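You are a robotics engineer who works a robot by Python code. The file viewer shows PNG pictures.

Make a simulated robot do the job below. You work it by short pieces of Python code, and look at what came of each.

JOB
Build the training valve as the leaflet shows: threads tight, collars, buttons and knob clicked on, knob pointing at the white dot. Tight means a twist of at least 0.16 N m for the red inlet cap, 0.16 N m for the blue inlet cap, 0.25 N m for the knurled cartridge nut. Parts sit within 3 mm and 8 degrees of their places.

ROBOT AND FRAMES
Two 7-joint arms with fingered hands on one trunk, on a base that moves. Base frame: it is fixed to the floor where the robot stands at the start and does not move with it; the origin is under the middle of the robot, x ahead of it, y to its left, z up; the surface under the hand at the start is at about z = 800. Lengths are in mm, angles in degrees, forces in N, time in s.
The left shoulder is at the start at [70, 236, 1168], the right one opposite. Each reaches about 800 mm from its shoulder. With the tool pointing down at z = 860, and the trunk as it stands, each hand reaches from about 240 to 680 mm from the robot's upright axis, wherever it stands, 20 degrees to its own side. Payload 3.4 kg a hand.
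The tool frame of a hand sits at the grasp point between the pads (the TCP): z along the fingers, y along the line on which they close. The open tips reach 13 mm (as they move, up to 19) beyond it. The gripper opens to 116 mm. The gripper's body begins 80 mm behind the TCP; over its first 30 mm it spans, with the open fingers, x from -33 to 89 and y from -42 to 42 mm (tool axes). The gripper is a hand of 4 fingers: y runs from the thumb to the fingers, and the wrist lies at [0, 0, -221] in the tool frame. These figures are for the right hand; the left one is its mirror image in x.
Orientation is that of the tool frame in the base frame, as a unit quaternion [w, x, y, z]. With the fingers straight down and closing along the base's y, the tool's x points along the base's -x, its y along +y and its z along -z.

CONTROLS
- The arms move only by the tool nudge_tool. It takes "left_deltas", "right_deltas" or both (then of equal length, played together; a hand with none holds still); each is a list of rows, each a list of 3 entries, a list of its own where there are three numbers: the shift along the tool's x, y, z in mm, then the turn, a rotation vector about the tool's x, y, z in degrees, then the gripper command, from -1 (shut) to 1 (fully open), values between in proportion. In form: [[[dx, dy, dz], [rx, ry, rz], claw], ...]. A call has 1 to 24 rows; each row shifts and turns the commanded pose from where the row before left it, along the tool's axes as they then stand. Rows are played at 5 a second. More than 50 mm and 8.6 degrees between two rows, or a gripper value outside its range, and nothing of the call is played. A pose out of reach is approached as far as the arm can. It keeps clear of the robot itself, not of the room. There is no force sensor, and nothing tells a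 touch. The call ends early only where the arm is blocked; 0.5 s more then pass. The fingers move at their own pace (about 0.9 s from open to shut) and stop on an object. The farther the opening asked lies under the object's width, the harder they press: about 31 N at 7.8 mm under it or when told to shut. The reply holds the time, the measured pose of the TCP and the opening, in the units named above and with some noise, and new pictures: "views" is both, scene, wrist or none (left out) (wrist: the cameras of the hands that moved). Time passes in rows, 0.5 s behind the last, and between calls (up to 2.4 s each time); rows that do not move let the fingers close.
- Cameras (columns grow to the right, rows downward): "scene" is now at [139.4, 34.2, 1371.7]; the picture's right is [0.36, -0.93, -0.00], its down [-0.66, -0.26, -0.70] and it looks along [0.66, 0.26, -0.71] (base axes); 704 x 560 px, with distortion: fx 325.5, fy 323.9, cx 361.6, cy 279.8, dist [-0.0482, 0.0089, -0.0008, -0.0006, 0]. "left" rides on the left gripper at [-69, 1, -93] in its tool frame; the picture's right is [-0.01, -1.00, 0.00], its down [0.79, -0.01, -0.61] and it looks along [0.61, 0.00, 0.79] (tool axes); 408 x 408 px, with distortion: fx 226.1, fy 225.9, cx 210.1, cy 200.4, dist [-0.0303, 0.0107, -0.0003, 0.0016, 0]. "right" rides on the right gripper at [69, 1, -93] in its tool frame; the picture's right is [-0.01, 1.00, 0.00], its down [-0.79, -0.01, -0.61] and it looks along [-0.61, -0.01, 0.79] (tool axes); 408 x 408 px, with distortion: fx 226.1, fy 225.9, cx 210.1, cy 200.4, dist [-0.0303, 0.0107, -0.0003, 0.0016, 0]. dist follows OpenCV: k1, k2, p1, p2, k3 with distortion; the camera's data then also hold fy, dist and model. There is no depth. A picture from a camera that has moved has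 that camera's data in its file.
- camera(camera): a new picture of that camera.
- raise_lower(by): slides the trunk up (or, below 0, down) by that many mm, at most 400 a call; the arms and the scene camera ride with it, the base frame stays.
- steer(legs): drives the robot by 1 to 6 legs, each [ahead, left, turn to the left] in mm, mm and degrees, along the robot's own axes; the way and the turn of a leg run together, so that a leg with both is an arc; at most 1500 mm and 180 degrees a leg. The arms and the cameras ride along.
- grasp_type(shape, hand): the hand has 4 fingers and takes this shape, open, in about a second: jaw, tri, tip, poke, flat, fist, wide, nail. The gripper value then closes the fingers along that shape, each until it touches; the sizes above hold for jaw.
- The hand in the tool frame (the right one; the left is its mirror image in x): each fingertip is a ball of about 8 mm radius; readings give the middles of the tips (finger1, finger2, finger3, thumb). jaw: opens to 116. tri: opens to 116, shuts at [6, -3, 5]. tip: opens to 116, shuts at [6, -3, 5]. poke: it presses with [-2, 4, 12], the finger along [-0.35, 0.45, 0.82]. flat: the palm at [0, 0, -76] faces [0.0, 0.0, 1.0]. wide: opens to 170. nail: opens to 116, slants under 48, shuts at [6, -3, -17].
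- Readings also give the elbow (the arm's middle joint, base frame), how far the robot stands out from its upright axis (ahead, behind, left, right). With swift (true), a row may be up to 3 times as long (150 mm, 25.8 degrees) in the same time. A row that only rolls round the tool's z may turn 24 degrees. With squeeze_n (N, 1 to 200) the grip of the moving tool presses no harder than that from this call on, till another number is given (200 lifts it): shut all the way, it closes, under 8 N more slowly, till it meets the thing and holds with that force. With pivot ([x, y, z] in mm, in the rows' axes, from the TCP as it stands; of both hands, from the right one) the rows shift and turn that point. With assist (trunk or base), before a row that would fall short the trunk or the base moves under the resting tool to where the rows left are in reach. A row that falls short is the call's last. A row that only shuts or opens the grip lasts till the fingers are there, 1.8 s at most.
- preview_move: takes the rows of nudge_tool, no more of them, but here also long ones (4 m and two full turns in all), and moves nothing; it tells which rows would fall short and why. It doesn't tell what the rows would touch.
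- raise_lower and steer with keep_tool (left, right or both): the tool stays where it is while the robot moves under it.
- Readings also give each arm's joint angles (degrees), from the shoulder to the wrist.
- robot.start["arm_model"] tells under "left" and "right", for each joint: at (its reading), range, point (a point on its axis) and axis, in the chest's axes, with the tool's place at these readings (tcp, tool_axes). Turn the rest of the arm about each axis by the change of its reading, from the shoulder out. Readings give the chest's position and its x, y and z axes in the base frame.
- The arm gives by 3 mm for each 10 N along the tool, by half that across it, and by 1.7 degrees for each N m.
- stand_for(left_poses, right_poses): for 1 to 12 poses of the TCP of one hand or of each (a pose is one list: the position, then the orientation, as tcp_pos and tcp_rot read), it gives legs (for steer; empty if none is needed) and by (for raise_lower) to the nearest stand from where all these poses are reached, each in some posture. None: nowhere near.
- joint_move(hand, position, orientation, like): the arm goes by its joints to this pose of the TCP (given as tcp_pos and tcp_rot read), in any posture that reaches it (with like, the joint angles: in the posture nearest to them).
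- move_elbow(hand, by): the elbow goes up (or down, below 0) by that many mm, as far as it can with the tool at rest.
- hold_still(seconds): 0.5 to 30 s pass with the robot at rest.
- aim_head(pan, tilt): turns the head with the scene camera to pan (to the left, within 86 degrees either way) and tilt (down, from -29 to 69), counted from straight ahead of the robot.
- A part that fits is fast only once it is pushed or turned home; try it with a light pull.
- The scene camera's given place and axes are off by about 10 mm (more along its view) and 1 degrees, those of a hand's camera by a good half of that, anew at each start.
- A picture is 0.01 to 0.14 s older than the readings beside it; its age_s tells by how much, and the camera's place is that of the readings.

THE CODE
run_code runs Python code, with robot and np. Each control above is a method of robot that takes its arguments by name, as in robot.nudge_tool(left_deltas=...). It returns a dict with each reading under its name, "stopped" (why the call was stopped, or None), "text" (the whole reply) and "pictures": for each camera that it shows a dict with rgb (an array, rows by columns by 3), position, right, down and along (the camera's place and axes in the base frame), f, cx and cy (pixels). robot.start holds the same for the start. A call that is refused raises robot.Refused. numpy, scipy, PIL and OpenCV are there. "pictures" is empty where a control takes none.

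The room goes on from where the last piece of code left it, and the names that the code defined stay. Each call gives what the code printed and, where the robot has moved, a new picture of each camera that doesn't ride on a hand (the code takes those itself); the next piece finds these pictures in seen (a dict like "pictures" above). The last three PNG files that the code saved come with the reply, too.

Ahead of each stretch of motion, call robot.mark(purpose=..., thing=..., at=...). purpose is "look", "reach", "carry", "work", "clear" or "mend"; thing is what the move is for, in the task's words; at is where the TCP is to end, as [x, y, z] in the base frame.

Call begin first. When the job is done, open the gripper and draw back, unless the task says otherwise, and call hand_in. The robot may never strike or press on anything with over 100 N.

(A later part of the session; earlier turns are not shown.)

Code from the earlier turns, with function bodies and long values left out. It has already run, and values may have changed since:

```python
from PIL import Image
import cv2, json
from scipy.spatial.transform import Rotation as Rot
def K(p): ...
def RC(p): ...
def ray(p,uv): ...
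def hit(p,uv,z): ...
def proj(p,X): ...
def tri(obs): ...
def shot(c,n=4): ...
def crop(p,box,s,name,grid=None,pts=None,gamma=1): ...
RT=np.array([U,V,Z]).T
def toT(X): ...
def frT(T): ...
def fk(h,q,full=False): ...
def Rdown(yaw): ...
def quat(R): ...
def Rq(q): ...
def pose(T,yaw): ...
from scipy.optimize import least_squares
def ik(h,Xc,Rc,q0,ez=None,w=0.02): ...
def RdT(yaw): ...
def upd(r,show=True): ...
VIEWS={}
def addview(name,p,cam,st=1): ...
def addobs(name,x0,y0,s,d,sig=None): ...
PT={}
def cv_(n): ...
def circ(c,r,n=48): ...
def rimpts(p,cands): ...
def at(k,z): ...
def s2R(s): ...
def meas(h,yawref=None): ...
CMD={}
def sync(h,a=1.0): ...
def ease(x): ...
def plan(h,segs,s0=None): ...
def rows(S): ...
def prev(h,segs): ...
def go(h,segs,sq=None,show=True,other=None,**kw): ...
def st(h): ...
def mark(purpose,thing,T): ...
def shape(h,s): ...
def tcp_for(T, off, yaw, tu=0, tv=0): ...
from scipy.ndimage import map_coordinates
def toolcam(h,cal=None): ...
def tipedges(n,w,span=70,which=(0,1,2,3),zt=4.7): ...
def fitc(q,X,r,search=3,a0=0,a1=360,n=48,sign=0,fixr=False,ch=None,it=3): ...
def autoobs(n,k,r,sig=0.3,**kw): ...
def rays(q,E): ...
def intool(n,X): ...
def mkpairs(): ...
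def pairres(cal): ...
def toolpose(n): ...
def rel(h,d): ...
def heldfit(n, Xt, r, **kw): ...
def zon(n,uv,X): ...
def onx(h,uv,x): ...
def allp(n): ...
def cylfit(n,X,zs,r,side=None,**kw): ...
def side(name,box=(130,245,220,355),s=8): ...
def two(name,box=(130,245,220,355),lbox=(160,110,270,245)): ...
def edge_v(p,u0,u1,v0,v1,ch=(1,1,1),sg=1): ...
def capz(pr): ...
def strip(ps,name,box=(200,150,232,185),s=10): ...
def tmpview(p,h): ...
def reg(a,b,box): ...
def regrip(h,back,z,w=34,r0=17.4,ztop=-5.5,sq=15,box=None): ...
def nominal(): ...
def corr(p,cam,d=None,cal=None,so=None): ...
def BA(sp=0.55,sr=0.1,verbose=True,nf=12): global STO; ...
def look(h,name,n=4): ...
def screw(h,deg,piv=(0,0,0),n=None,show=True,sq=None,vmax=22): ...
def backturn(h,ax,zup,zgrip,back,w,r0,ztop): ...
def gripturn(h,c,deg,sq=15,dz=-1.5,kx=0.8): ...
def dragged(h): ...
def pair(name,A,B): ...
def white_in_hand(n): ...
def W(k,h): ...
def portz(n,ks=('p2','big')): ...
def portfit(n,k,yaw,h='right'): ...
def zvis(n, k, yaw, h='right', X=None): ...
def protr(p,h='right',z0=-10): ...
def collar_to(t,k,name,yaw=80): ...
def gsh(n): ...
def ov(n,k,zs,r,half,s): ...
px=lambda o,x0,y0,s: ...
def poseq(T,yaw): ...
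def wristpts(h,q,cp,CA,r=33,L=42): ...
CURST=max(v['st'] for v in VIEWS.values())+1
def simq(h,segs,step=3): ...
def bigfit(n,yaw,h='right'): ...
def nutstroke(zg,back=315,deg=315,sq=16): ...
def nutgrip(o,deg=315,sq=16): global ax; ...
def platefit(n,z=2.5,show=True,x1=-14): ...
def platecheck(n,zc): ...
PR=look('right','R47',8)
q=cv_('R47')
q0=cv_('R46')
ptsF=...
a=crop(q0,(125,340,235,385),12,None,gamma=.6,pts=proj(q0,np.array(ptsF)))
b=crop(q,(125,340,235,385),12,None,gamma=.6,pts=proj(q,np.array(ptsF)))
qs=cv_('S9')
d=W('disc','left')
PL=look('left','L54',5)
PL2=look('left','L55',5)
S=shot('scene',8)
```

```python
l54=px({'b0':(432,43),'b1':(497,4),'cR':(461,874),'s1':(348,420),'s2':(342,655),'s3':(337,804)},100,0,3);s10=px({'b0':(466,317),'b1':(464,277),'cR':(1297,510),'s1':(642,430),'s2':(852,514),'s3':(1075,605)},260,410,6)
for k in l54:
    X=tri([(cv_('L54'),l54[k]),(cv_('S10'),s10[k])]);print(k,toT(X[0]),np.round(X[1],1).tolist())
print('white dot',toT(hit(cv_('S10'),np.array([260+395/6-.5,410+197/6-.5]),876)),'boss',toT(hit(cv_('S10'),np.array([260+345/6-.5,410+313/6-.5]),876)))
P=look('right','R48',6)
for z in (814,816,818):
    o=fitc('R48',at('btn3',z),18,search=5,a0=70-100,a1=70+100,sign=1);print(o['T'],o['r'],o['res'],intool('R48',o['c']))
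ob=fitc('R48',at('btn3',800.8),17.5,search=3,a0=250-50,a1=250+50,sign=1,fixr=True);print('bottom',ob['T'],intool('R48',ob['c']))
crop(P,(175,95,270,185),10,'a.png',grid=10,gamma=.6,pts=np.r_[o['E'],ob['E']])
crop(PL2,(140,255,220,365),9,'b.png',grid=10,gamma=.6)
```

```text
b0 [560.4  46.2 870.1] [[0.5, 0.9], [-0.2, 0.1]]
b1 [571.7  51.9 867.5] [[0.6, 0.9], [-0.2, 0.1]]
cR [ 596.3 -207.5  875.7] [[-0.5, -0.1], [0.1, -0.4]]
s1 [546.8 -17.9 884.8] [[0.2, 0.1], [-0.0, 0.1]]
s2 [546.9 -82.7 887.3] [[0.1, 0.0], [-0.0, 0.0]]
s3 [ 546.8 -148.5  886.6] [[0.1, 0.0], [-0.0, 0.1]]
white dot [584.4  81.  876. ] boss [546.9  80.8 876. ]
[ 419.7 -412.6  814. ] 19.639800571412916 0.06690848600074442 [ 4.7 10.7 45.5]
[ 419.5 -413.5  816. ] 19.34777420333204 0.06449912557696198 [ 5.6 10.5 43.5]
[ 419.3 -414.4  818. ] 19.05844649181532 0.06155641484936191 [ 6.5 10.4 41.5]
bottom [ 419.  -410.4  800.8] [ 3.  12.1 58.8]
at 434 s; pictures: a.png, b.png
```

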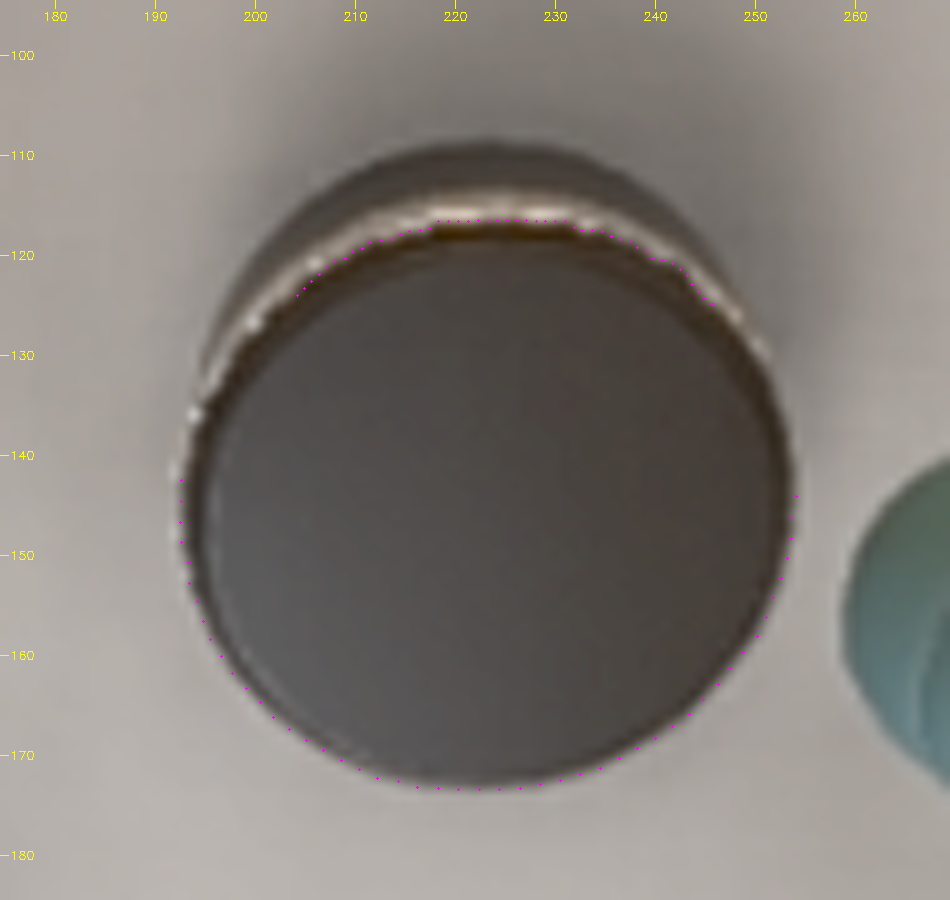

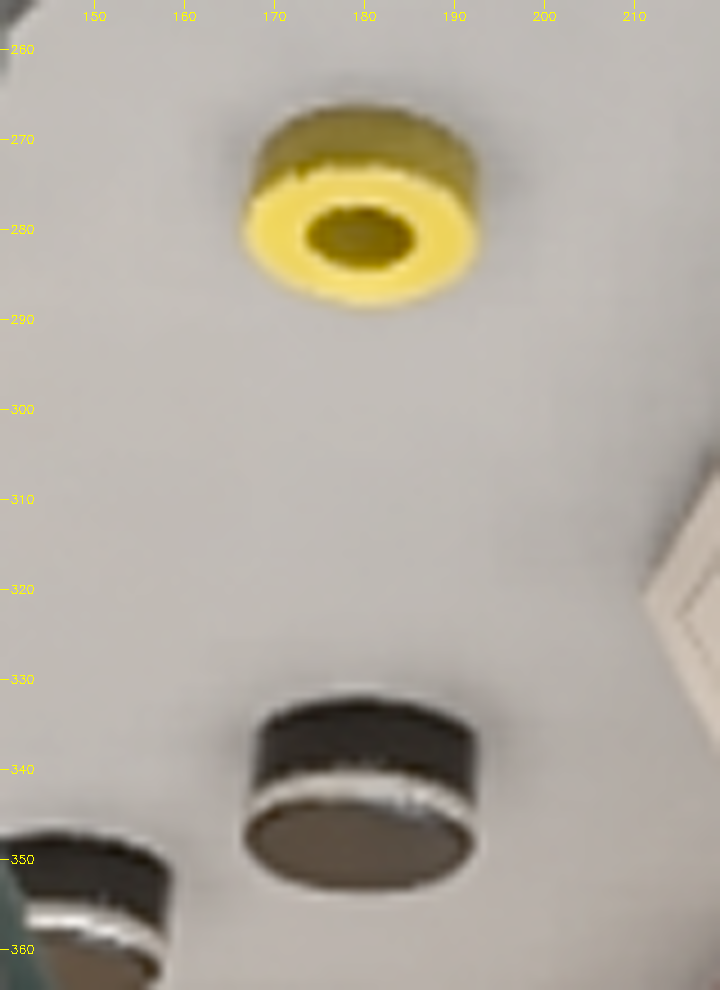

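```python
p=rel('right',[5.0,10.6,44.4]);print(p)
mark('reach','black button',p)
go('right',[dict(u=p[0],v=p[1],w=42,n=4),dict(z=p[2],n=6,ov=4)])
P=look('right','R49',4)
def btnfit(n,z=-1.5,x=0,y=0):
    a=heldfit(n,[x,y,z],17.9,search=4,a0=-21-50,a1=-21+50,sign=1,fixr=True)
    b=heldfit(n,[x,y,z+1.5],19.3,search=4,a0=-21-115,a1=-21+115,sign=1)
    print('far edge',a['t'],round(a['res'],2),'outline',b['t'],round(b['r'],2),round(b['res'],2));return a,b
a,b=btnfit('R49')
crop(P,(140,130,280,250),7,'a.png',grid=10,gamma=.6,pts=np.r_[b['E']])
```

```text
[ 416.4 -413.3  813.6]
right t=435.4 at [417.99, -413.66, 813.6, 70.03, 0.4, -0.32] err [1.57, -0.32, 0.0, 0.03, 0.4, -0.32] w 41.3 q [33.0, 80.6, -108.9, 121.6, -158.6, 41.4, 96.5] el [362.0, -590.0, 1281.0] chest z 1345.1
   tips [[19.2, 29.3, 4.4], [-18.9, 28.8, 5.5], [-18.7, -29.5, 4.8], [19.1, -29.0, 4.8]]
far edge [-0.2 -0.6 -1.5] 0.15 outline [ 0.1 -0.6  0. ] 19.45 0.08
at 435 s; pictures: scene, a.png
```

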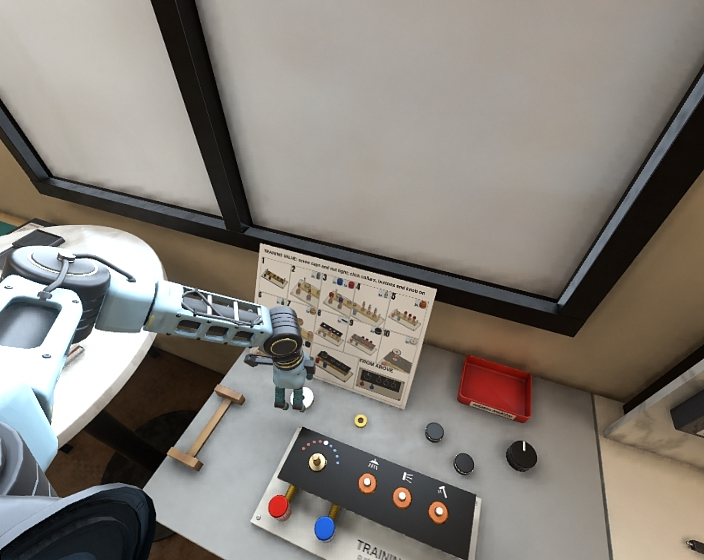

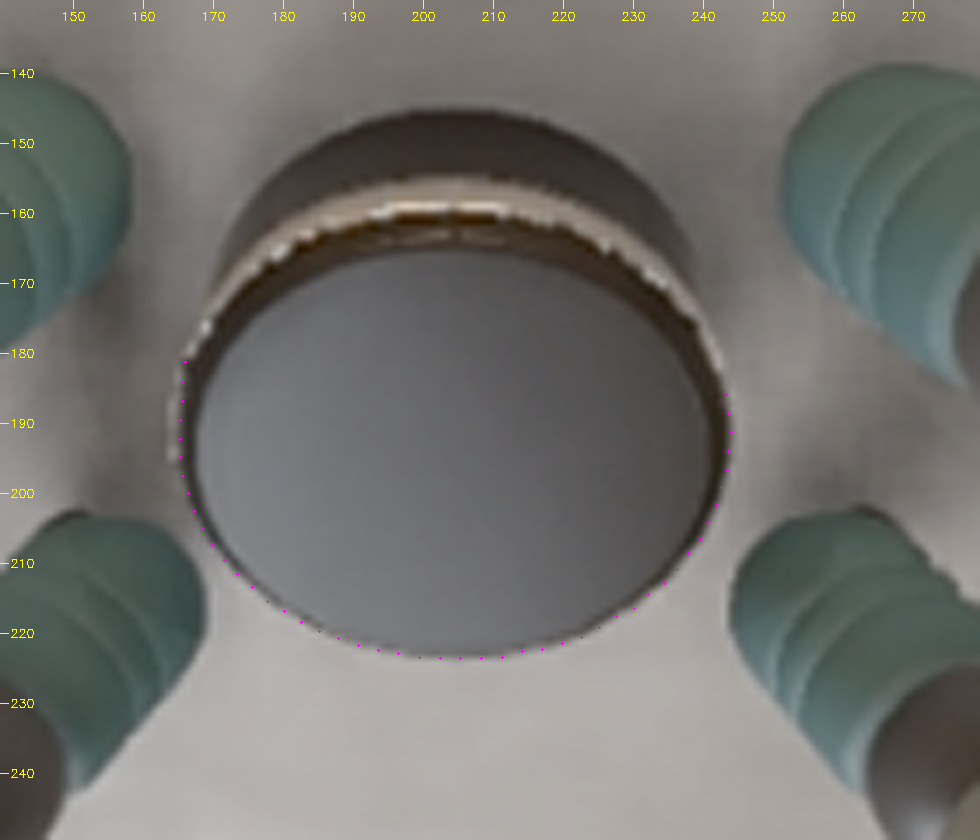

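```python
ob=fitc('R48',frT([419.6,-413,800.8]),19,search=3,a0=250-60,a1=250+60,sign=1,fixr=True);print('bottom',ob['T'],intool('R48',ob['c']),ob['res'])
for z in (12,13,14,15):
    o=heldfit('R49',[0,-0.6,z],19,search=3,a0=159-60,a1=159+60,sign=1,fixr=True);print(o['t'],o['res'])
for z in (-3,-2,-1):
    o=heldfit('R49',[0,-0.6,z],17.9,search=2,a0=159-110,a1=159+110,sign=-1);print('top face',o['t'],o['r'],o['res'])
for z in (815,816,817):
    o=fitc('R48',frT([419.6,-413,z]),17.9,search=2,a0=250-120,a1=250+120,sign=-1);print('top face',o['T'],intool('R48',o['c']),o['r'],o['res'])
```

```text
bottom [ 419.2 -414.   800.8] [ 6.3 10.6 58.7] 0.06415083060876345
[ 2.1 -0.5 12. ] 0.042575991201619055
[ 1.7 -0.5 13. ] 0.047926877282207146
[ 1.3 -0.6 14. ] 0.055539320805078084
[ 0.9 -0.6 15. ] 0.06914507867250586
top face [ 0.8 -0.5 -3. ] 17.5332673065568 0.08552053696044379
top face [ 0.1 -0.6 -2. ] 17.729114136632646 0.08578633743425765
top face [-0.7 -0.6 -1. ] 17.939307417496718 0.0826756214579681
top face [ 419.8 -412.3  815. ] [ 4.4 10.6 44.5] 17.90518940172681 0.12275832012108533
top face [ 419.7 -412.7  816. ] [ 4.9 10.6 43.5] 17.77043552253564 0.10868944216733853
top face [ 419.6 -413.2  817. ] [ 5.3 10.5 42.5] 17.641245253223435 0.102759749986493
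at 435 s; pictures: none, as the robot has not moved
```

```python
def btn_to(k,yaw,segs_fn,dy=0):
    go('right',[dict(p=rel('right',[0,dy,0]),n=1),dict(w=0,n=1),dict(n=2)],sq=17)
    P=shot('right',3);o=heldfit(tmpview(P,'right'),[0,0,-2],17.75,search=3,a0=159-110,a1=159+110,sign=-1,fixr=True);print('held',o['t'],o['res'])
    assert np.abs(o['t'][:2]).max()<2.5
    T=W(k,'right');p=tcp_for([T[0],T[1],904],[o['t'][0],o['t'][1],14.5],yaw)
    segs=segs_fn(p)
    txt=robot.preview_move(right_deltas=rows(plan('right',segs))[:24])['text'];assert 'every row is in reach' in txt,txt
    mark('carry','black button',p);go('right',segs)
def colfit(n,k,yaw):
    ca=yaw+180
    a=fitc(n,at(k,876),17.15,search=3,a0=ca-60,a1=ca+60,fixr=True,ch=(-1,0,1))
    b=fitc(n,[*a['c'][:2],876],15.3,search=1.5,a0=ca-55,a1=ca+55,fixr=True,ch=(-1,-1,0))
    top=heldfit(n,[0,0,-2],17.75,search=3,a0=159-110,a1=159+110,sign=-1,fixr=True);out=heldfit(n,[0,0,-.5],19.4,search=3,a0=-21-100,a1=-21+100,fixr=True)
    bot=heldfit(n,[0,0,14.5],20,search=3,a0=159-28,a1=159+28,fixr=True,ch=(1,0,0))
    print('plate hole',intool(n,a['c']),round(a['res'],2),'collar',intool(n,b['c']),round(b['res'],2),'model',intool(n,at(k,876)));print('button top',top['t'],'outline',out['t'],'foot',bot['t'])
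    return np.vstack([a['E'],b['E'],top['E'],bot['E']])
btn_to('p3',80,lambda p:[dict(z=p[2],n=11),dict(u=p[0],n=12,ov=8),dict(v=p[1],yaw=80,n=13,ov=11)],dy=-0.5)
P=look('right','R50',5);E=colfit('R50','p3',80)
crop(P,(140,110,280,270),6,'a.png',grid=10,gamma=.7,pts=E)
```

```text
right t=437.2 at [417.91, -413.85, 813.4, 70.03, 0.4, -0.32] err [1.02, -0.33, -0.2, 0.03, 0.4, -0.32] w 16.7 q [32.9, 80.6, -108.9, 121.6, -158.6, 41.5, 96.5] el [362.0, -590.0, 1281.0] chest z 1345.1
   tips [[18.6, 13.6, 2.8], [-19.4, 16.4, 4.0], [-19.4, -11.8, 3.1], [19.7, -12.9, 3.3]]
held [-1.8  0.8 -2. ] 0.1051493334959469
right t=441.0 at [549.75, -150.47, 919.7, 79.85, 0.17, -0.3] err [2.14, -0.07, 1.2, -0.15, 0.17, -0.3] w 16.2 q [50.6, 33.4, -94.1, 119.7, -131.9, 84.7, 99.3] el [522.0, -454.0, 1187.0] chest z 1344.1
   tips [[18.3, 12.3, 3.2], [-19.4, 16.4, 4.0], [-18.0, -9.2, 1.9], [19.3, -10.0, 2.1]]
plate hole [-2.8  3.  44.6] 0.07 collar [-3.2  2.9 44.6] 0.07 model [-0.7  3.3 44.6]
button top [ 1.   0.3 -2. ] outline [-4.3  0.4 -0.5] foot [-2.4  1.4 14.5]
at 441 s; pictures: scene, a.png
```

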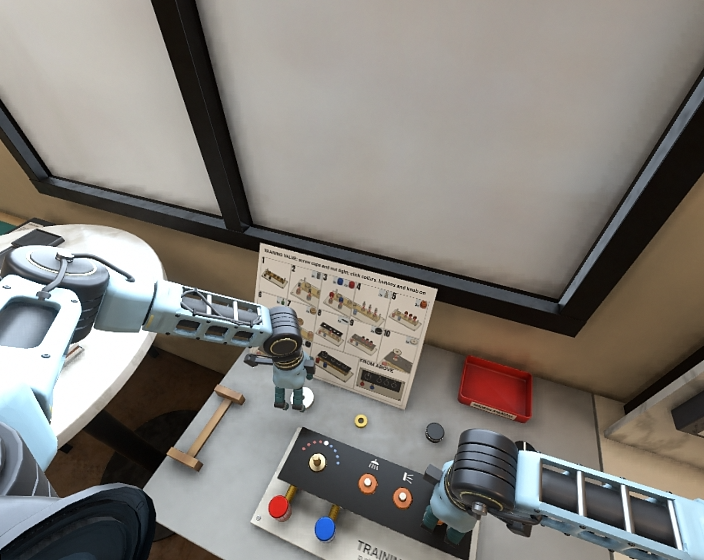

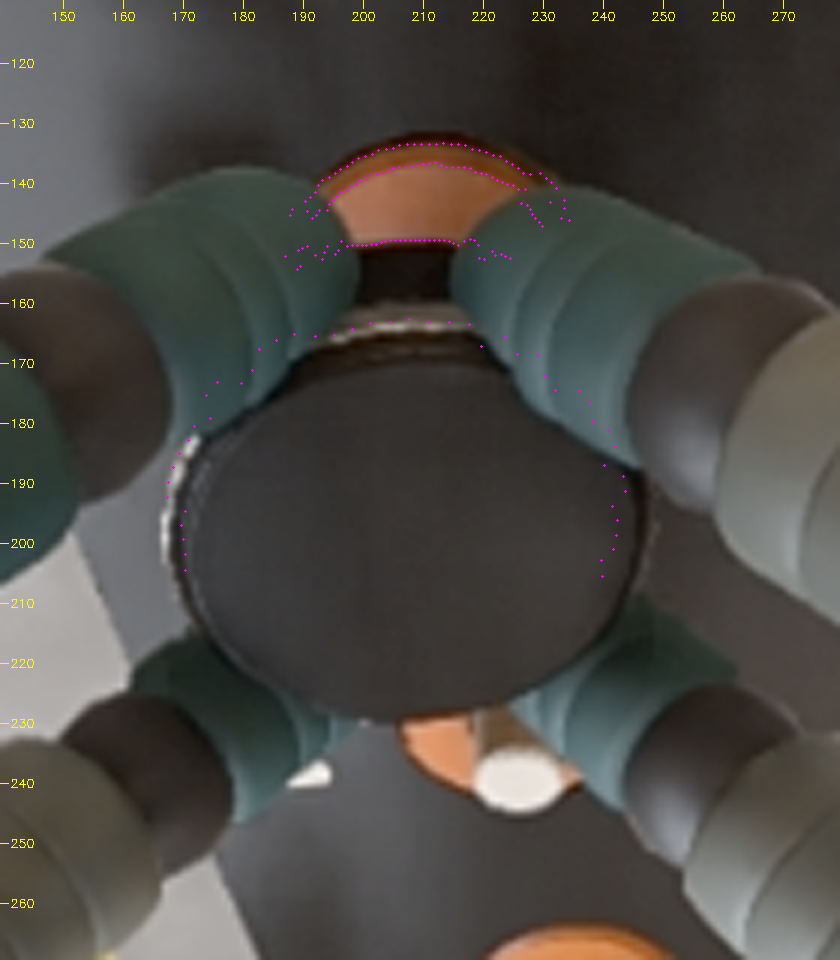

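```python
P=look('right','R51',12)
a=crop(VIEWS['R49']['p'],(155,135,260,240),7,None,grid=10,gamma=.5);b=crop(P,(155,135,260,240),7,None,grid=10,gamma=.5)
Image.fromarray(np.hstack([a,b])).save('a.png')
```

```text
at 441 s; pictures: a.png
```

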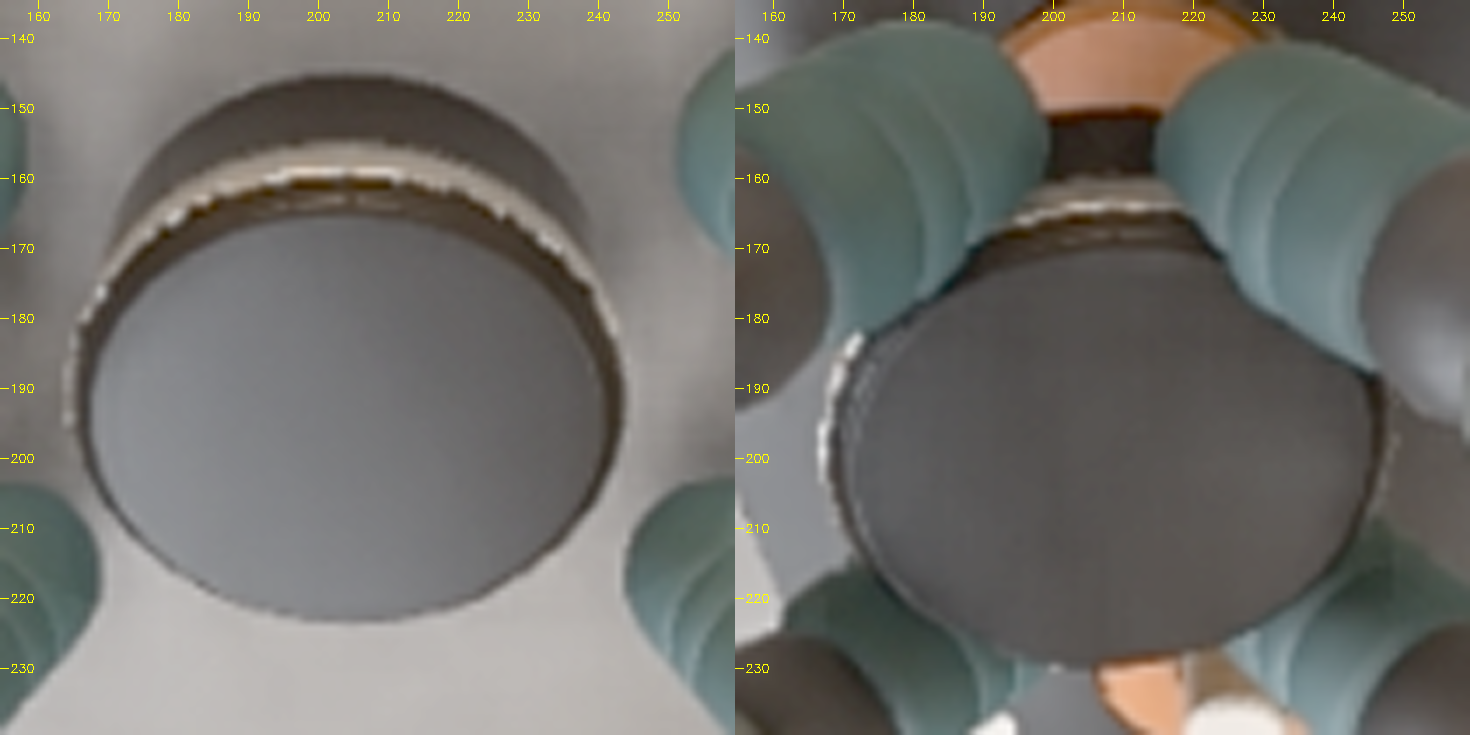

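```python
def edgefit(p,h,circs,x0,search=2.5,free=None,it=4,fitr=False):
    """circs: (r,z,[(a0,a1)..],ch) tool-frame angles from +x; pose x,y,z,rx,ry(deg)"""
    A=p['rgb'].astype(float);t=toolcam(h);x=np.array(x0,float);rs=np.array([c[0] for c in circs],float)
    an=[np.radians(np.concatenate([np.arange(a,b+.1,4) for a,b in c[2]])) for c in circs]
    def P3(x,i,r,da=0):
        R=Rot.from_rotvec(np.radians([x[3],x[4],0])).as_matrix();a=an[i]+da
        return proj(t,x[:3]+np.c_[r*np.cos(a),r*np.sin(a),0*a+circs[i][1]]@R.T)
    for k in range(it):
        sr=search if k==0 else max(1.0,search/(k+1));ts=np.arange(-sr-1.5,sr+1.5,.1);Es=[];Ns=[]
        for i,c in enumerate(circs):
            p0=P3(x,i,rs[i]);tn=P3(x,i,rs[i],.01)-p0;nr=np.c_[tn[:,1],-tn[:,0]];nr/=np.linalg.norm(nr,axis=1)[:,None];nr*=np.sign(((P3(x,i,rs[i]+.5)-p0)*nr).sum(1))[:,None];E=[]
            for pp,nn in zip(p0,nr):
                pr=np.array([map_coordinates(A[...,j],[pp[1]+ts*nn[1],pp[0]+ts*nn[0]],order=1) for j in range(3)])
                g=np.gradient(cv2.GaussianBlur(pr,(25,1),4),axis=1);g=np.linalg.norm(g,axis=0) if c[3] is None else np.array(c[3])@g
                E.append(pp+ts[np.argmax(g[15:-15])+15]*nn)
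            Es.append(np.array(E));Ns.append(nr)
        fr=list(range(5)) if free is None else free
        def f(y):
            xx=x.copy();xx[fr]=y[:len(fr)];rr=y[len(fr):] if fitr else rs
            return np.concatenate([((P3(xx,i,rr[i])-Es[i])*Ns[i]).sum(1) for i in range(len(circs))])
        s=least_squares(f,np.r_[x[fr],rs if fitr else []],loss='cauchy',f_scale=.3);x[fr]=s.x[:len(fr)]
        if fitr: rs=s.x[len(fr):]
    J=s.jac;sd=np.sqrt(np.diag(np.linalg.pinv(J.T@J)))*.3
    return dict(x=x,r=rs,res=np.median(np.abs(s.fun)),E=np.vstack(Es),sd=sd,M=np.vstack([P3(x,i,rs[i]) for i in range(len(circs))]))
D_=(-1,-1,-1);B_=(1,1,1)
c0=[(17.75,0,[(-100,100)],D_),(19.4,1.5,[(100,260)],B_),(20,5,[(-50,50)],D_),(20,16.5,[(-50,50)],B_)]
f0=edgefit(VIEWS['R49']['p'],'right',c0,[0.1,-0.6,-2,0,0],free=[1],fitr=True);print(f0['x'],f0['r'],f0['res'])
rb=f0['r']
def btnpose(p,x0=(-1,0.8,-4,0,0),foot=(1,0,0)):
    c=[(rb[0],0,[(-28,16),(80,105),(-105,-70)],D_),(rb[1],1.5,[(100,130),(160,200),(-115,-100)],None),(rb[2],5,[(-12,10)],D_),(rb[3],16.5,[(-12,10)],foot)]
    f=edgefit(p,'right',c,x0,search=3);x=f['x'];R=Rot.from_rotvec(np.radians([x[3],x[4],0])).as_matrix();f['foot']=x[:3]+R@[0,0,16.5]
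    print('pose',np.round(x,2).tolist(),'sd',np.round(f['sd'],2).tolist(),'res %.2f'%f['res'],'foot',f['foot']);return f
f1=btnpose(P);f2=btnpose(P,(-2,1,-3,0,0))
a=crop(VIEWS['R49']['p'],(155,135,260,240),7,None,grid=10,gamma=.5,pts=f0['M']);b=crop(P,(155,135,260,240),7,None,grid=10,gamma=.5,pts=f1['M'])
Image.fromarray(np.hstack([a,b])).save('a.png')
```

```text
[ 0.1 -0.6 -2.   0.   0. ] [17.7 19.2 19.9 19.8] 0.195842643910896
pose [-0.63, 1.42, -5.59, 4.98, -0.73] sd [0.15, 0.09, 0.22, 0.7, 0.29] res 0.22 foot [-0.8 -0.  10.9]
pose [-0.64, 1.43, -5.57, 5.02, -0.83] sd [0.14, 0.09, 0.21, 0.7, 0.28] res 0.22 foot [-0.9 -0.  10.9]
at 441 s; pictures: a.png
```

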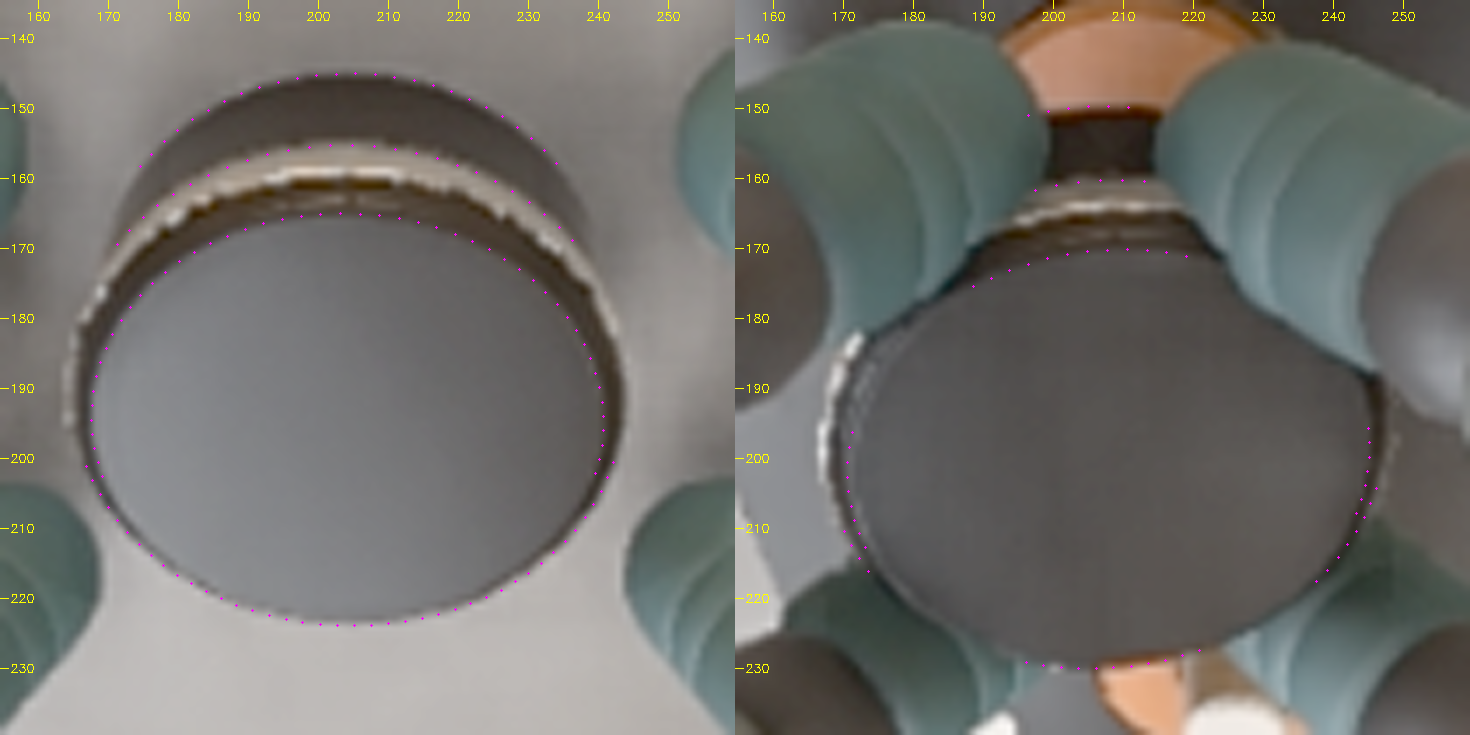

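```python
def locate(n,items,h='right',search=3):
    """items: (Xworld,r,a0,a1,ch); solves camera shift so that circles fit; returns shift (base axes) to add to world points"""
    q=cv_(n);sh=np.zeros(3)
    for it in range(3):
        os_=[fitc(q,np.array(X)+sh,r,search=search if it==0 else 1.3,a0=a0,a1=a1,fixr=True,ch=ch,n=max(12,int((a1-a0)*r/60))) for X,r,a0,a1,ch in items]
        def f(s):
            e=[]
            for (X,r,*_),o in zip(items,os_):
                Xs=np.array(X)+s;D=rays(q,o['E']);Hh=q['position']+D*((Xs[2]-q['position'][2])/D[:,2])[:,None];e.append(np.linalg.norm(Hh[:,:2]-Xs[:2],axis=1)-r)
            return np.concatenate(e)
        s=least_squares(f,sh,loss='cauchy',f_scale=.2);sh=s.x
    print('shift',toT(sh),'res %.2f'%np.median(np.abs(s.fun)));return sh,np.vstack([o['E'] for o in os_])
PS={'s1':frT([547,-18.6,887.3]),'s2':frT([547,-83.6,887.3]),'s3':frT([547,-148.6,887.3])}
def sat(k,z): X=PS[k].copy();X[2]=z;return X
sh,E=locate('R51',[(sat('s3',876),15.3,260-45,260+45,(-1,-1,0)),(sat('s2',887.3),5.7,0,360,D_),(sat('s1',887.3),5.7,0,360,D_),(sat('s1',875),16.5,260-60,260+60,(-1,0,1))],search=4)
print('stem top in tool',intool('R51',PS['s3']+sh))
crop(P,(170,120,270,320),5,'a.png',grid=10,gamma=.7,pts=E)
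```

```text
shift [ 0.4 -1.3  4.3] res 0.30
stem top in tool [ 0.6  2.7 29. ]
at 441 s; pictures: a.png
```

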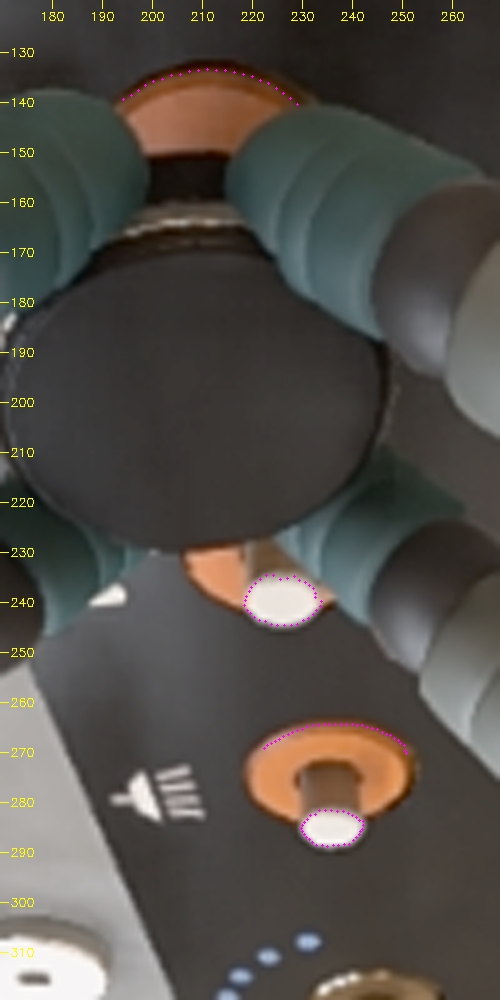

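```python
sh,E=locate('R51',[(sat('s3',875),16.5,260-45,260+45,(-1,0,0)),(sat('s2',887.3),5.7,0,360,D_),(sat('s1',887.3),5.7,0,360,D_),(sat('s1',875),16.5,260-60,260+60,(-1,0,1))],search=4)
print('stem top in tool',intool('R51',PS['s3']+sh))
for k in ('s2','s1'):
    o=fitc('R51',PS[k]+sh,5.7,search=2,sign=-1);print(k,o['T']-toT(sh),o['r'])
q=cv_('R51');pts=np.vstack([proj(q,circ(sat(k,z)+sh,r)) for k in PS for z,r in ((876,15.3),(887.3,5.7))])
crop(P,(180,120,260,300),6,'a.png',grid=10,gamma=.7,pts=pts)
```

```text
shift [0.7 0.9 2.7] res 0.23
stem top in tool [-1.7  2.8 30.6]
s2 [547.3 -83.5 887.3] 5.631821028336304
s1 [547.  -18.9 887.3] 5.948683240834658
at 441 s; pictures: a.png
```

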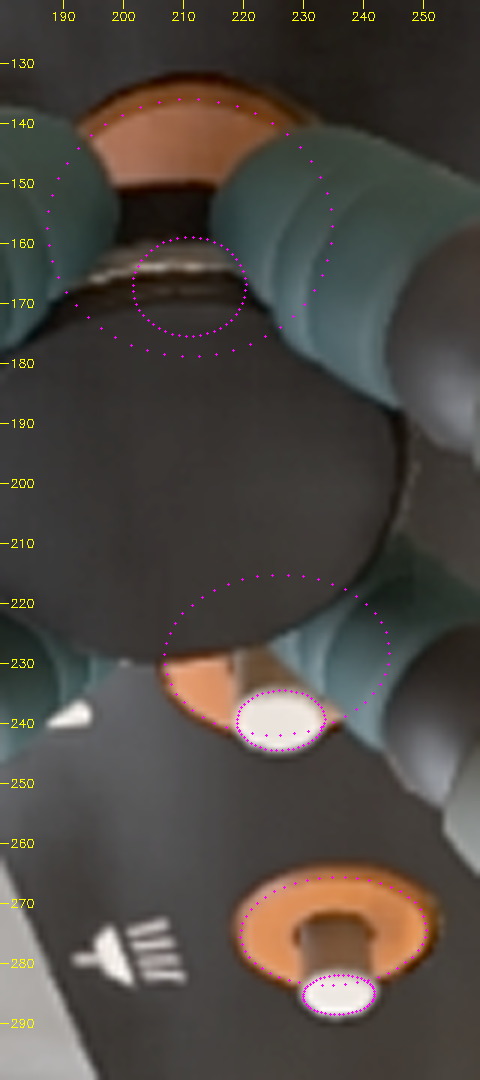

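```python
Xs=rel('right',[-2.1,2.85,31.8]);foot=np.array([-1.0,0.0,11.3])
tx=RT.T@s2R(CMD['right'])@np.array([1,0,0]);tv=-4.3*tx[:2]+np.array([-0.1,0.2])
p=tcp_for(Xs+[0.8,0,2.5],foot,80,*tv);print(Xs,p,tv)
go('right',[dict(u=p[0],v=p[1],tu=tv[0],tv=tv[1],n=4),dict(z=p[2],n=5,ov=4)])
P=look('right','R52',8)
def stemloc(n,k,yaw=80):
    ks=['s1','s2','s3'];i=ks.index(k)
    a=fitc(n,sat(k,875),16.5,search=3,a0=yaw+180-25,a1=yaw+180+25,fixr=True,ch=(-1,0,0));print('collar',intool(n,[*a['c'][:2],887.3]),round(a['res'],2));E=[a['E']]
    for kk in ks[:i]:
        o=fitc(n,PS[kk],5.7,search=5,sign=-1);print(kk,intool(n,PS[k]+o['c']-PS[kk]),round(o['r'],2),round(o['res'],2));E.append(o['E'])
    print('model',intool(n,PS[k]));return np.vstack(E)
E=stemloc('R52','s3');f=btnpose(P,f1['x'])
crop(P,(150,125,290,320),5,'a.png',grid=10,gamma=.7,pts=np.r_[E,f['M']])
```

```text
[ 545.2 -147.8  886.7] [ 546.7 -149.   900.5] [0.6 4.4]
right t=442.4 at [548.23, -149.13, 901.8, 79.77, 0.72, 4.34] err [1.57, -0.17, 1.33, -0.23, 0.08, -0.09] w 16.2 q [49.4, 32.5, -93.4, 114.2, -127.8, 82.0, 95.1] el [519.0, -444.0, 1182.0] chest z 1344.1
   tips [[18.3, 12.3, 3.2], [-19.4, 16.4, 4.0], [-19.3, -9.5, 2.6], [19.3, -10.0, 2.1]]
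collar [-0.3  0.4 14.8] 0.1
s1 [-2.1  0.8 14.8] 6.09 0.18
s2 [-1.5  0.6 14.8] 5.87 0.18
model [ 0.2  0.8 14.8]
pose [-0.5, 1.38, -5.89, 3.83, -0.95] sd [0.14, 0.07, 0.22, 0.72, 0.32] res 0.20 foot [-0.8  0.3 10.6]
at 442 s; pictures: scene, a.png
```

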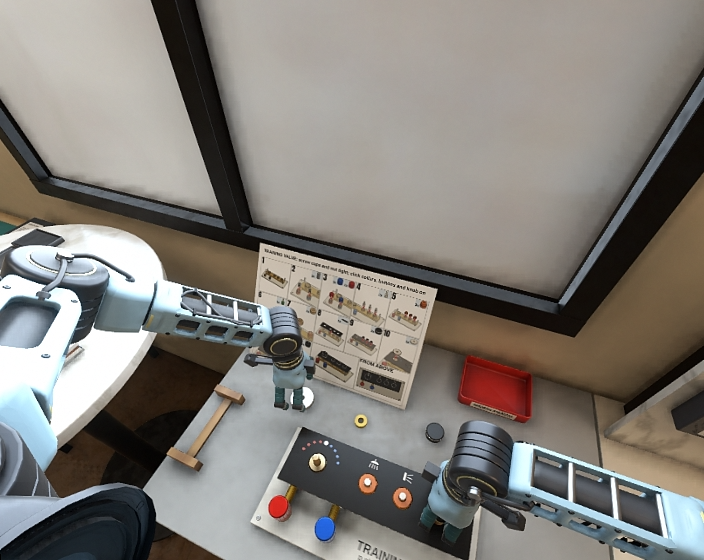

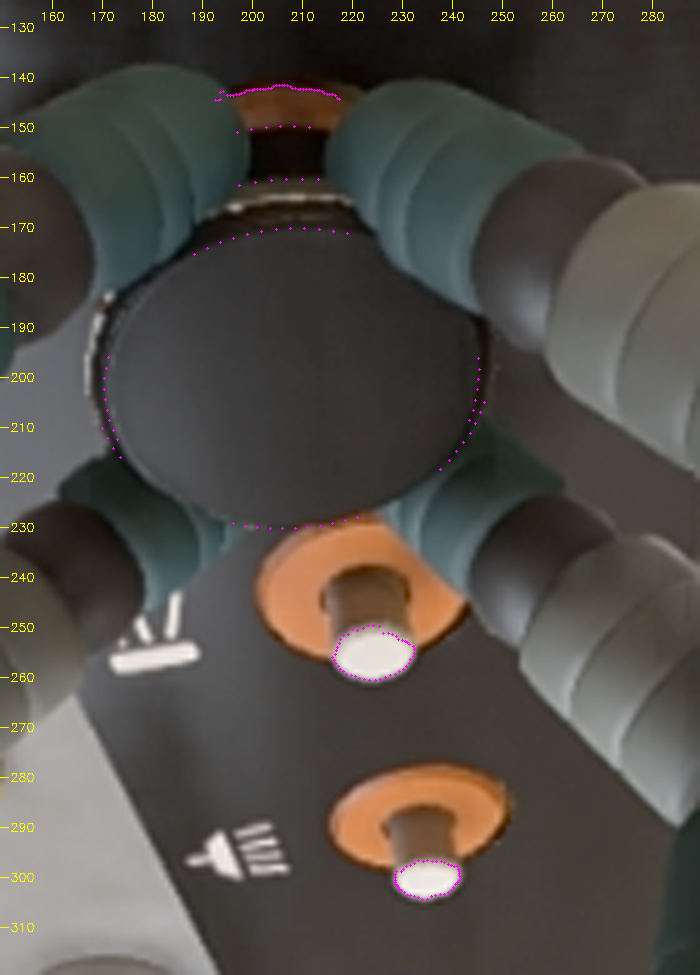

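```python
p=rel('right',[0.6,0.4,0])
go('right',[dict(u=p[0],v=p[1],n=1),dict(z=893,n=4)])
P=look('right','R53',6);f=btnpose(P,f['x'])
crop(P,(150,125,290,320),5,'a.png',grid=10,gamma=.7)
```

```text
right t=443.8 at [547.65, -150.08, 895.3, 79.77, 0.72, 4.34] err [1.48, -0.6, 2.3, -0.23, 0.08, -0.09] w 16.2 q [48.7, 32.3, -93.9, 113.3, -128.6, 81.1, 94.8] el [515.0, -446.0, 1181.0] chest z 1344.1
   tips [[18.3, 12.3, 3.2], [-19.4, 16.4, 4.0], [-19.3, -9.5, 2.6], [19.3, -10.0, 2.1]]
pose [-0.76, 1.4, -5.64, 4.33, -1.54] sd [0.14, 0.08, 0.2, 0.63, 0.28] res 0.21 foot [-1.2  0.2 10.8]
at 444 s; pictures: scene, a.png
```

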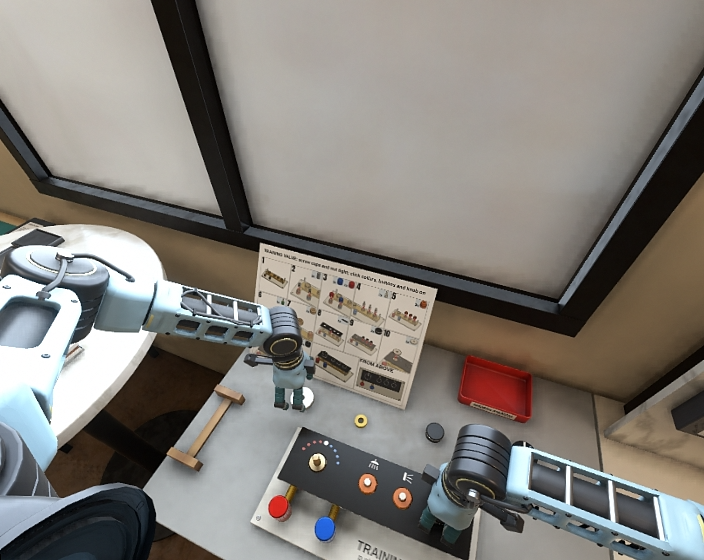

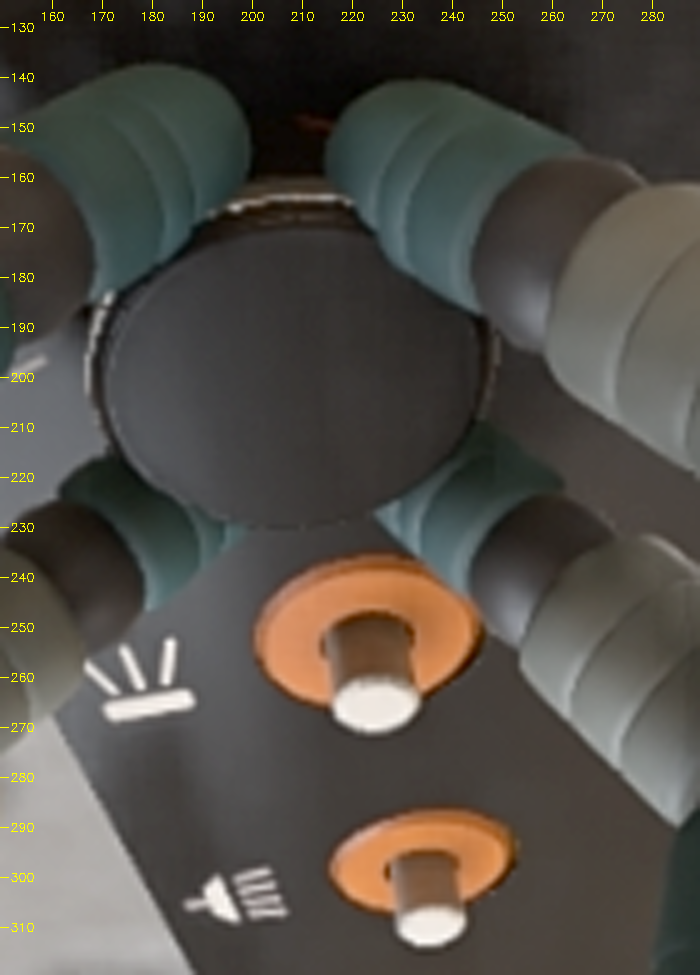

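```python
def depth(n,k):
    # tool height over the plate from a neighbouring stem top
    o=fitc(n,PS[k],5.7,search=6,sign=-1);return o['uv']
mark('work','black button',[546.5,-149.3,889])
go('right',[dict(u=546.3,v=-149.2,z=880.5,n=6),dict(n=1)])
P1=look('right','R54',5);f=btnpose(P1,f['x']);print(depth('R54','s2'))
z0=meas('right')[2]
go('right',[dict(z=z0+2.0,n=4),dict(n=1)])
P2=look('right','R55',5);f=btnpose(P2,f['x']);print(depth('R55','s2'))
Image.fromarray(np.hstack([crop(p_,(150,125,290,330),5,None,grid=10,gamma=.7) for p_ in (P1,P2)])).save('a.png')
```

```text
right t=445.3 at [548.56, -148.83, 890.0, 80.18, 0.61, 4.29] err [2.26, 0.37, 9.5, 0.18, -0.04, -0.14] w 17.0 q [48.4, 31.8, -93.9, 111.9, -128.7, 80.4, 94.0] el [515.0, -443.0, 1181.0] chest z 1344.9
   tips [[19.1, 12.8, 2.4], [-19.4, 16.4, 4.0], [-19.3, -9.5, 2.6], [19.3, -10.0, 2.1]]
pose [-0.75, 1.78, -5.9, 4.81, -1.54] sd [0.14, 0.06, 0.2, 0.6, 0.28] res 0.20 foot [-1.2  0.4 10.5]
[226.  270.9]
right t=446.7 at [548.66, -148.86, 892.3, 79.86, 0.78, 4.25] err [2.36, 0.34, 0.3, -0.14, 0.13, -0.19] w 16.6 q [48.5, 32.3, -93.6, 113.0, -128.5, 80.8, 94.3] el [517.0, -449.0, 1180.0] chest z 1344.4
   tips [[19.4, 14.0, 2.0], [-19.4, 16.4, 4.0], [-19.3, -9.5, 2.6], [19.3, -10.0, 2.1]]
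pose [-0.98, 1.65, -5.76, 5.08, -0.96] sd [0.13, 0.07, 0.19, 0.76, 0.26] res 0.20 foot [-1.3  0.2 10.7]
[225.1 265.6]
at 447 s; pictures: scene, a.png
```

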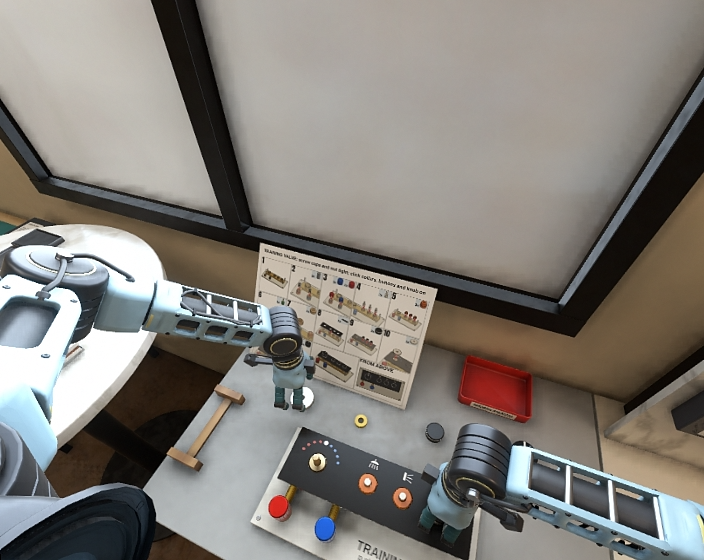

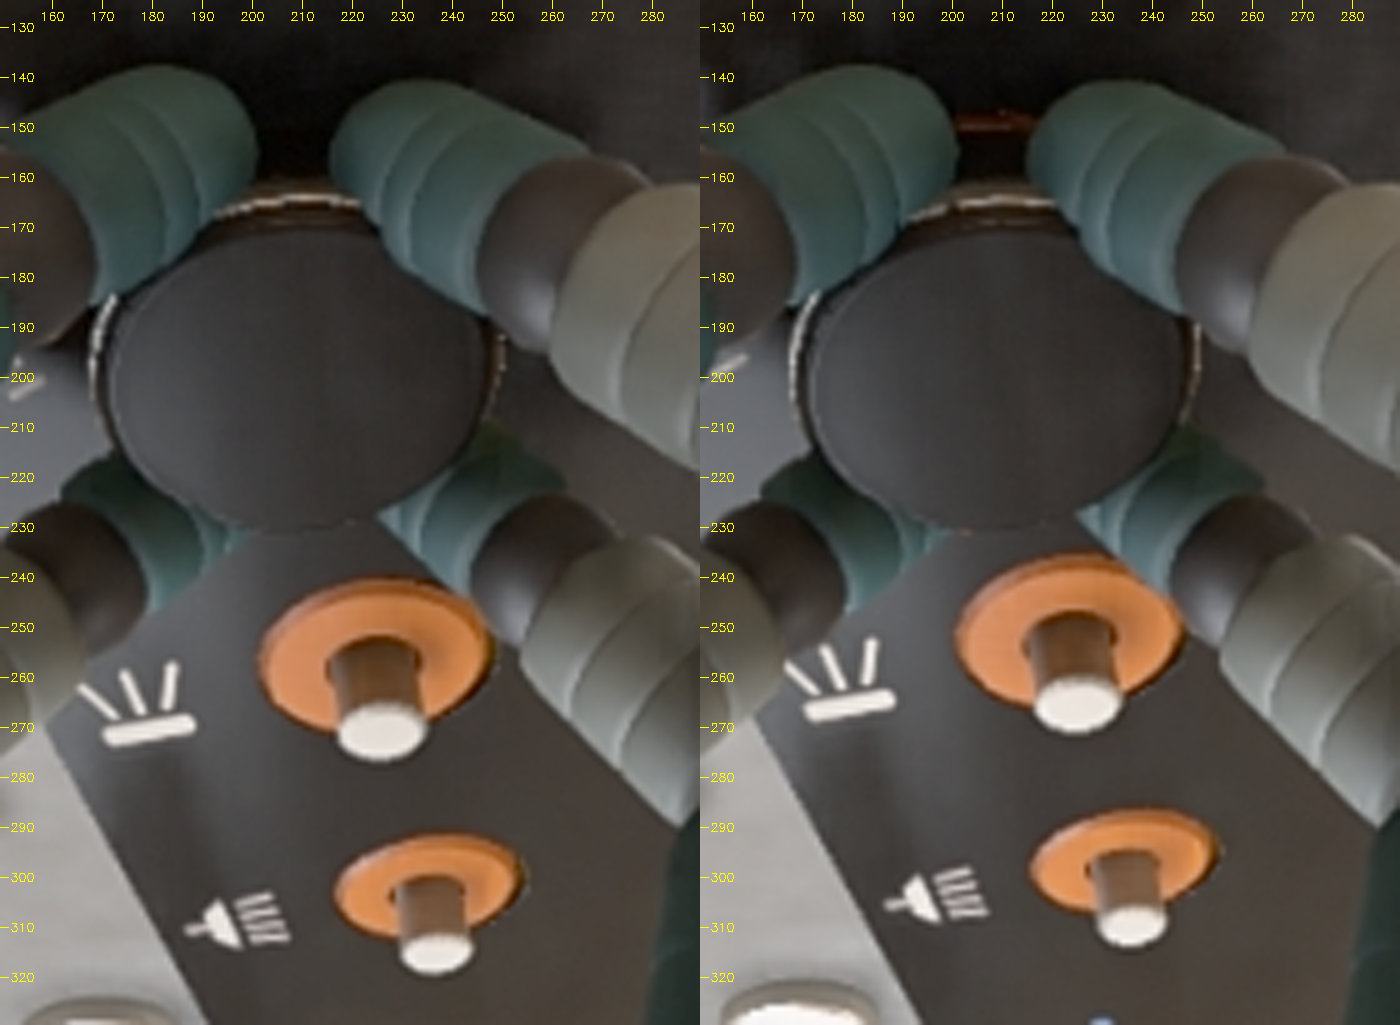

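```python
mark('mend','black button',[546.2,-147.7,895])
go('right',[dict(z=888,n=2),dict(w=38,n=1),dict(u=546.2,v=-147.7,z=895.5,tu=0,tv=0,n=3)])
P=look('right','R56',6)
def btnopen(p,x0):
    c=[(rb[0],0,[(-100,100)],D_),(rb[1],1.5,[(100,260)],None),(rb[2],5,[(-50,50)],D_)]
    f=edgefit(p,'right',c,x0,search=4,it=5);print('pose',np.round(f['x'],2).tolist(),'sd',np.round(f['sd'],2).tolist(),'res %.2f'%f['res']);return f
f=btnopen(P,[0,0,1,0,0]);print(depth('R56','s2'))
crop(P,(140,125,290,330),5,'a.png',grid=10,gamma=.6,pts=f['M'])
```

```text
right t=449.9 at [548.65, -147.79, 895.3, 79.93, 0.14, 0.21] err [2.45, -0.09, -0.2, -0.07, 0.14, 0.21] w 37.5 q [48.3, 32.0, -95.2, 115.7, -134.0, 82.3, 98.2] el [513.0, -445.0, 1177.0] chest z 1344.4
   tips [[18.5, 26.8, 5.0], [-19.0, 26.4, 4.9], [-19.6, -26.3, 4.8], [18.6, -27.2, 5.7]]
pose [0.85, -0.1, -1.53, 0.72, -0.39] sd [0.12, 0.04, 0.19, 0.34, 0.3] res 0.20
[223.8 262.4]
at 450 s; pictures: scene, a.png
```

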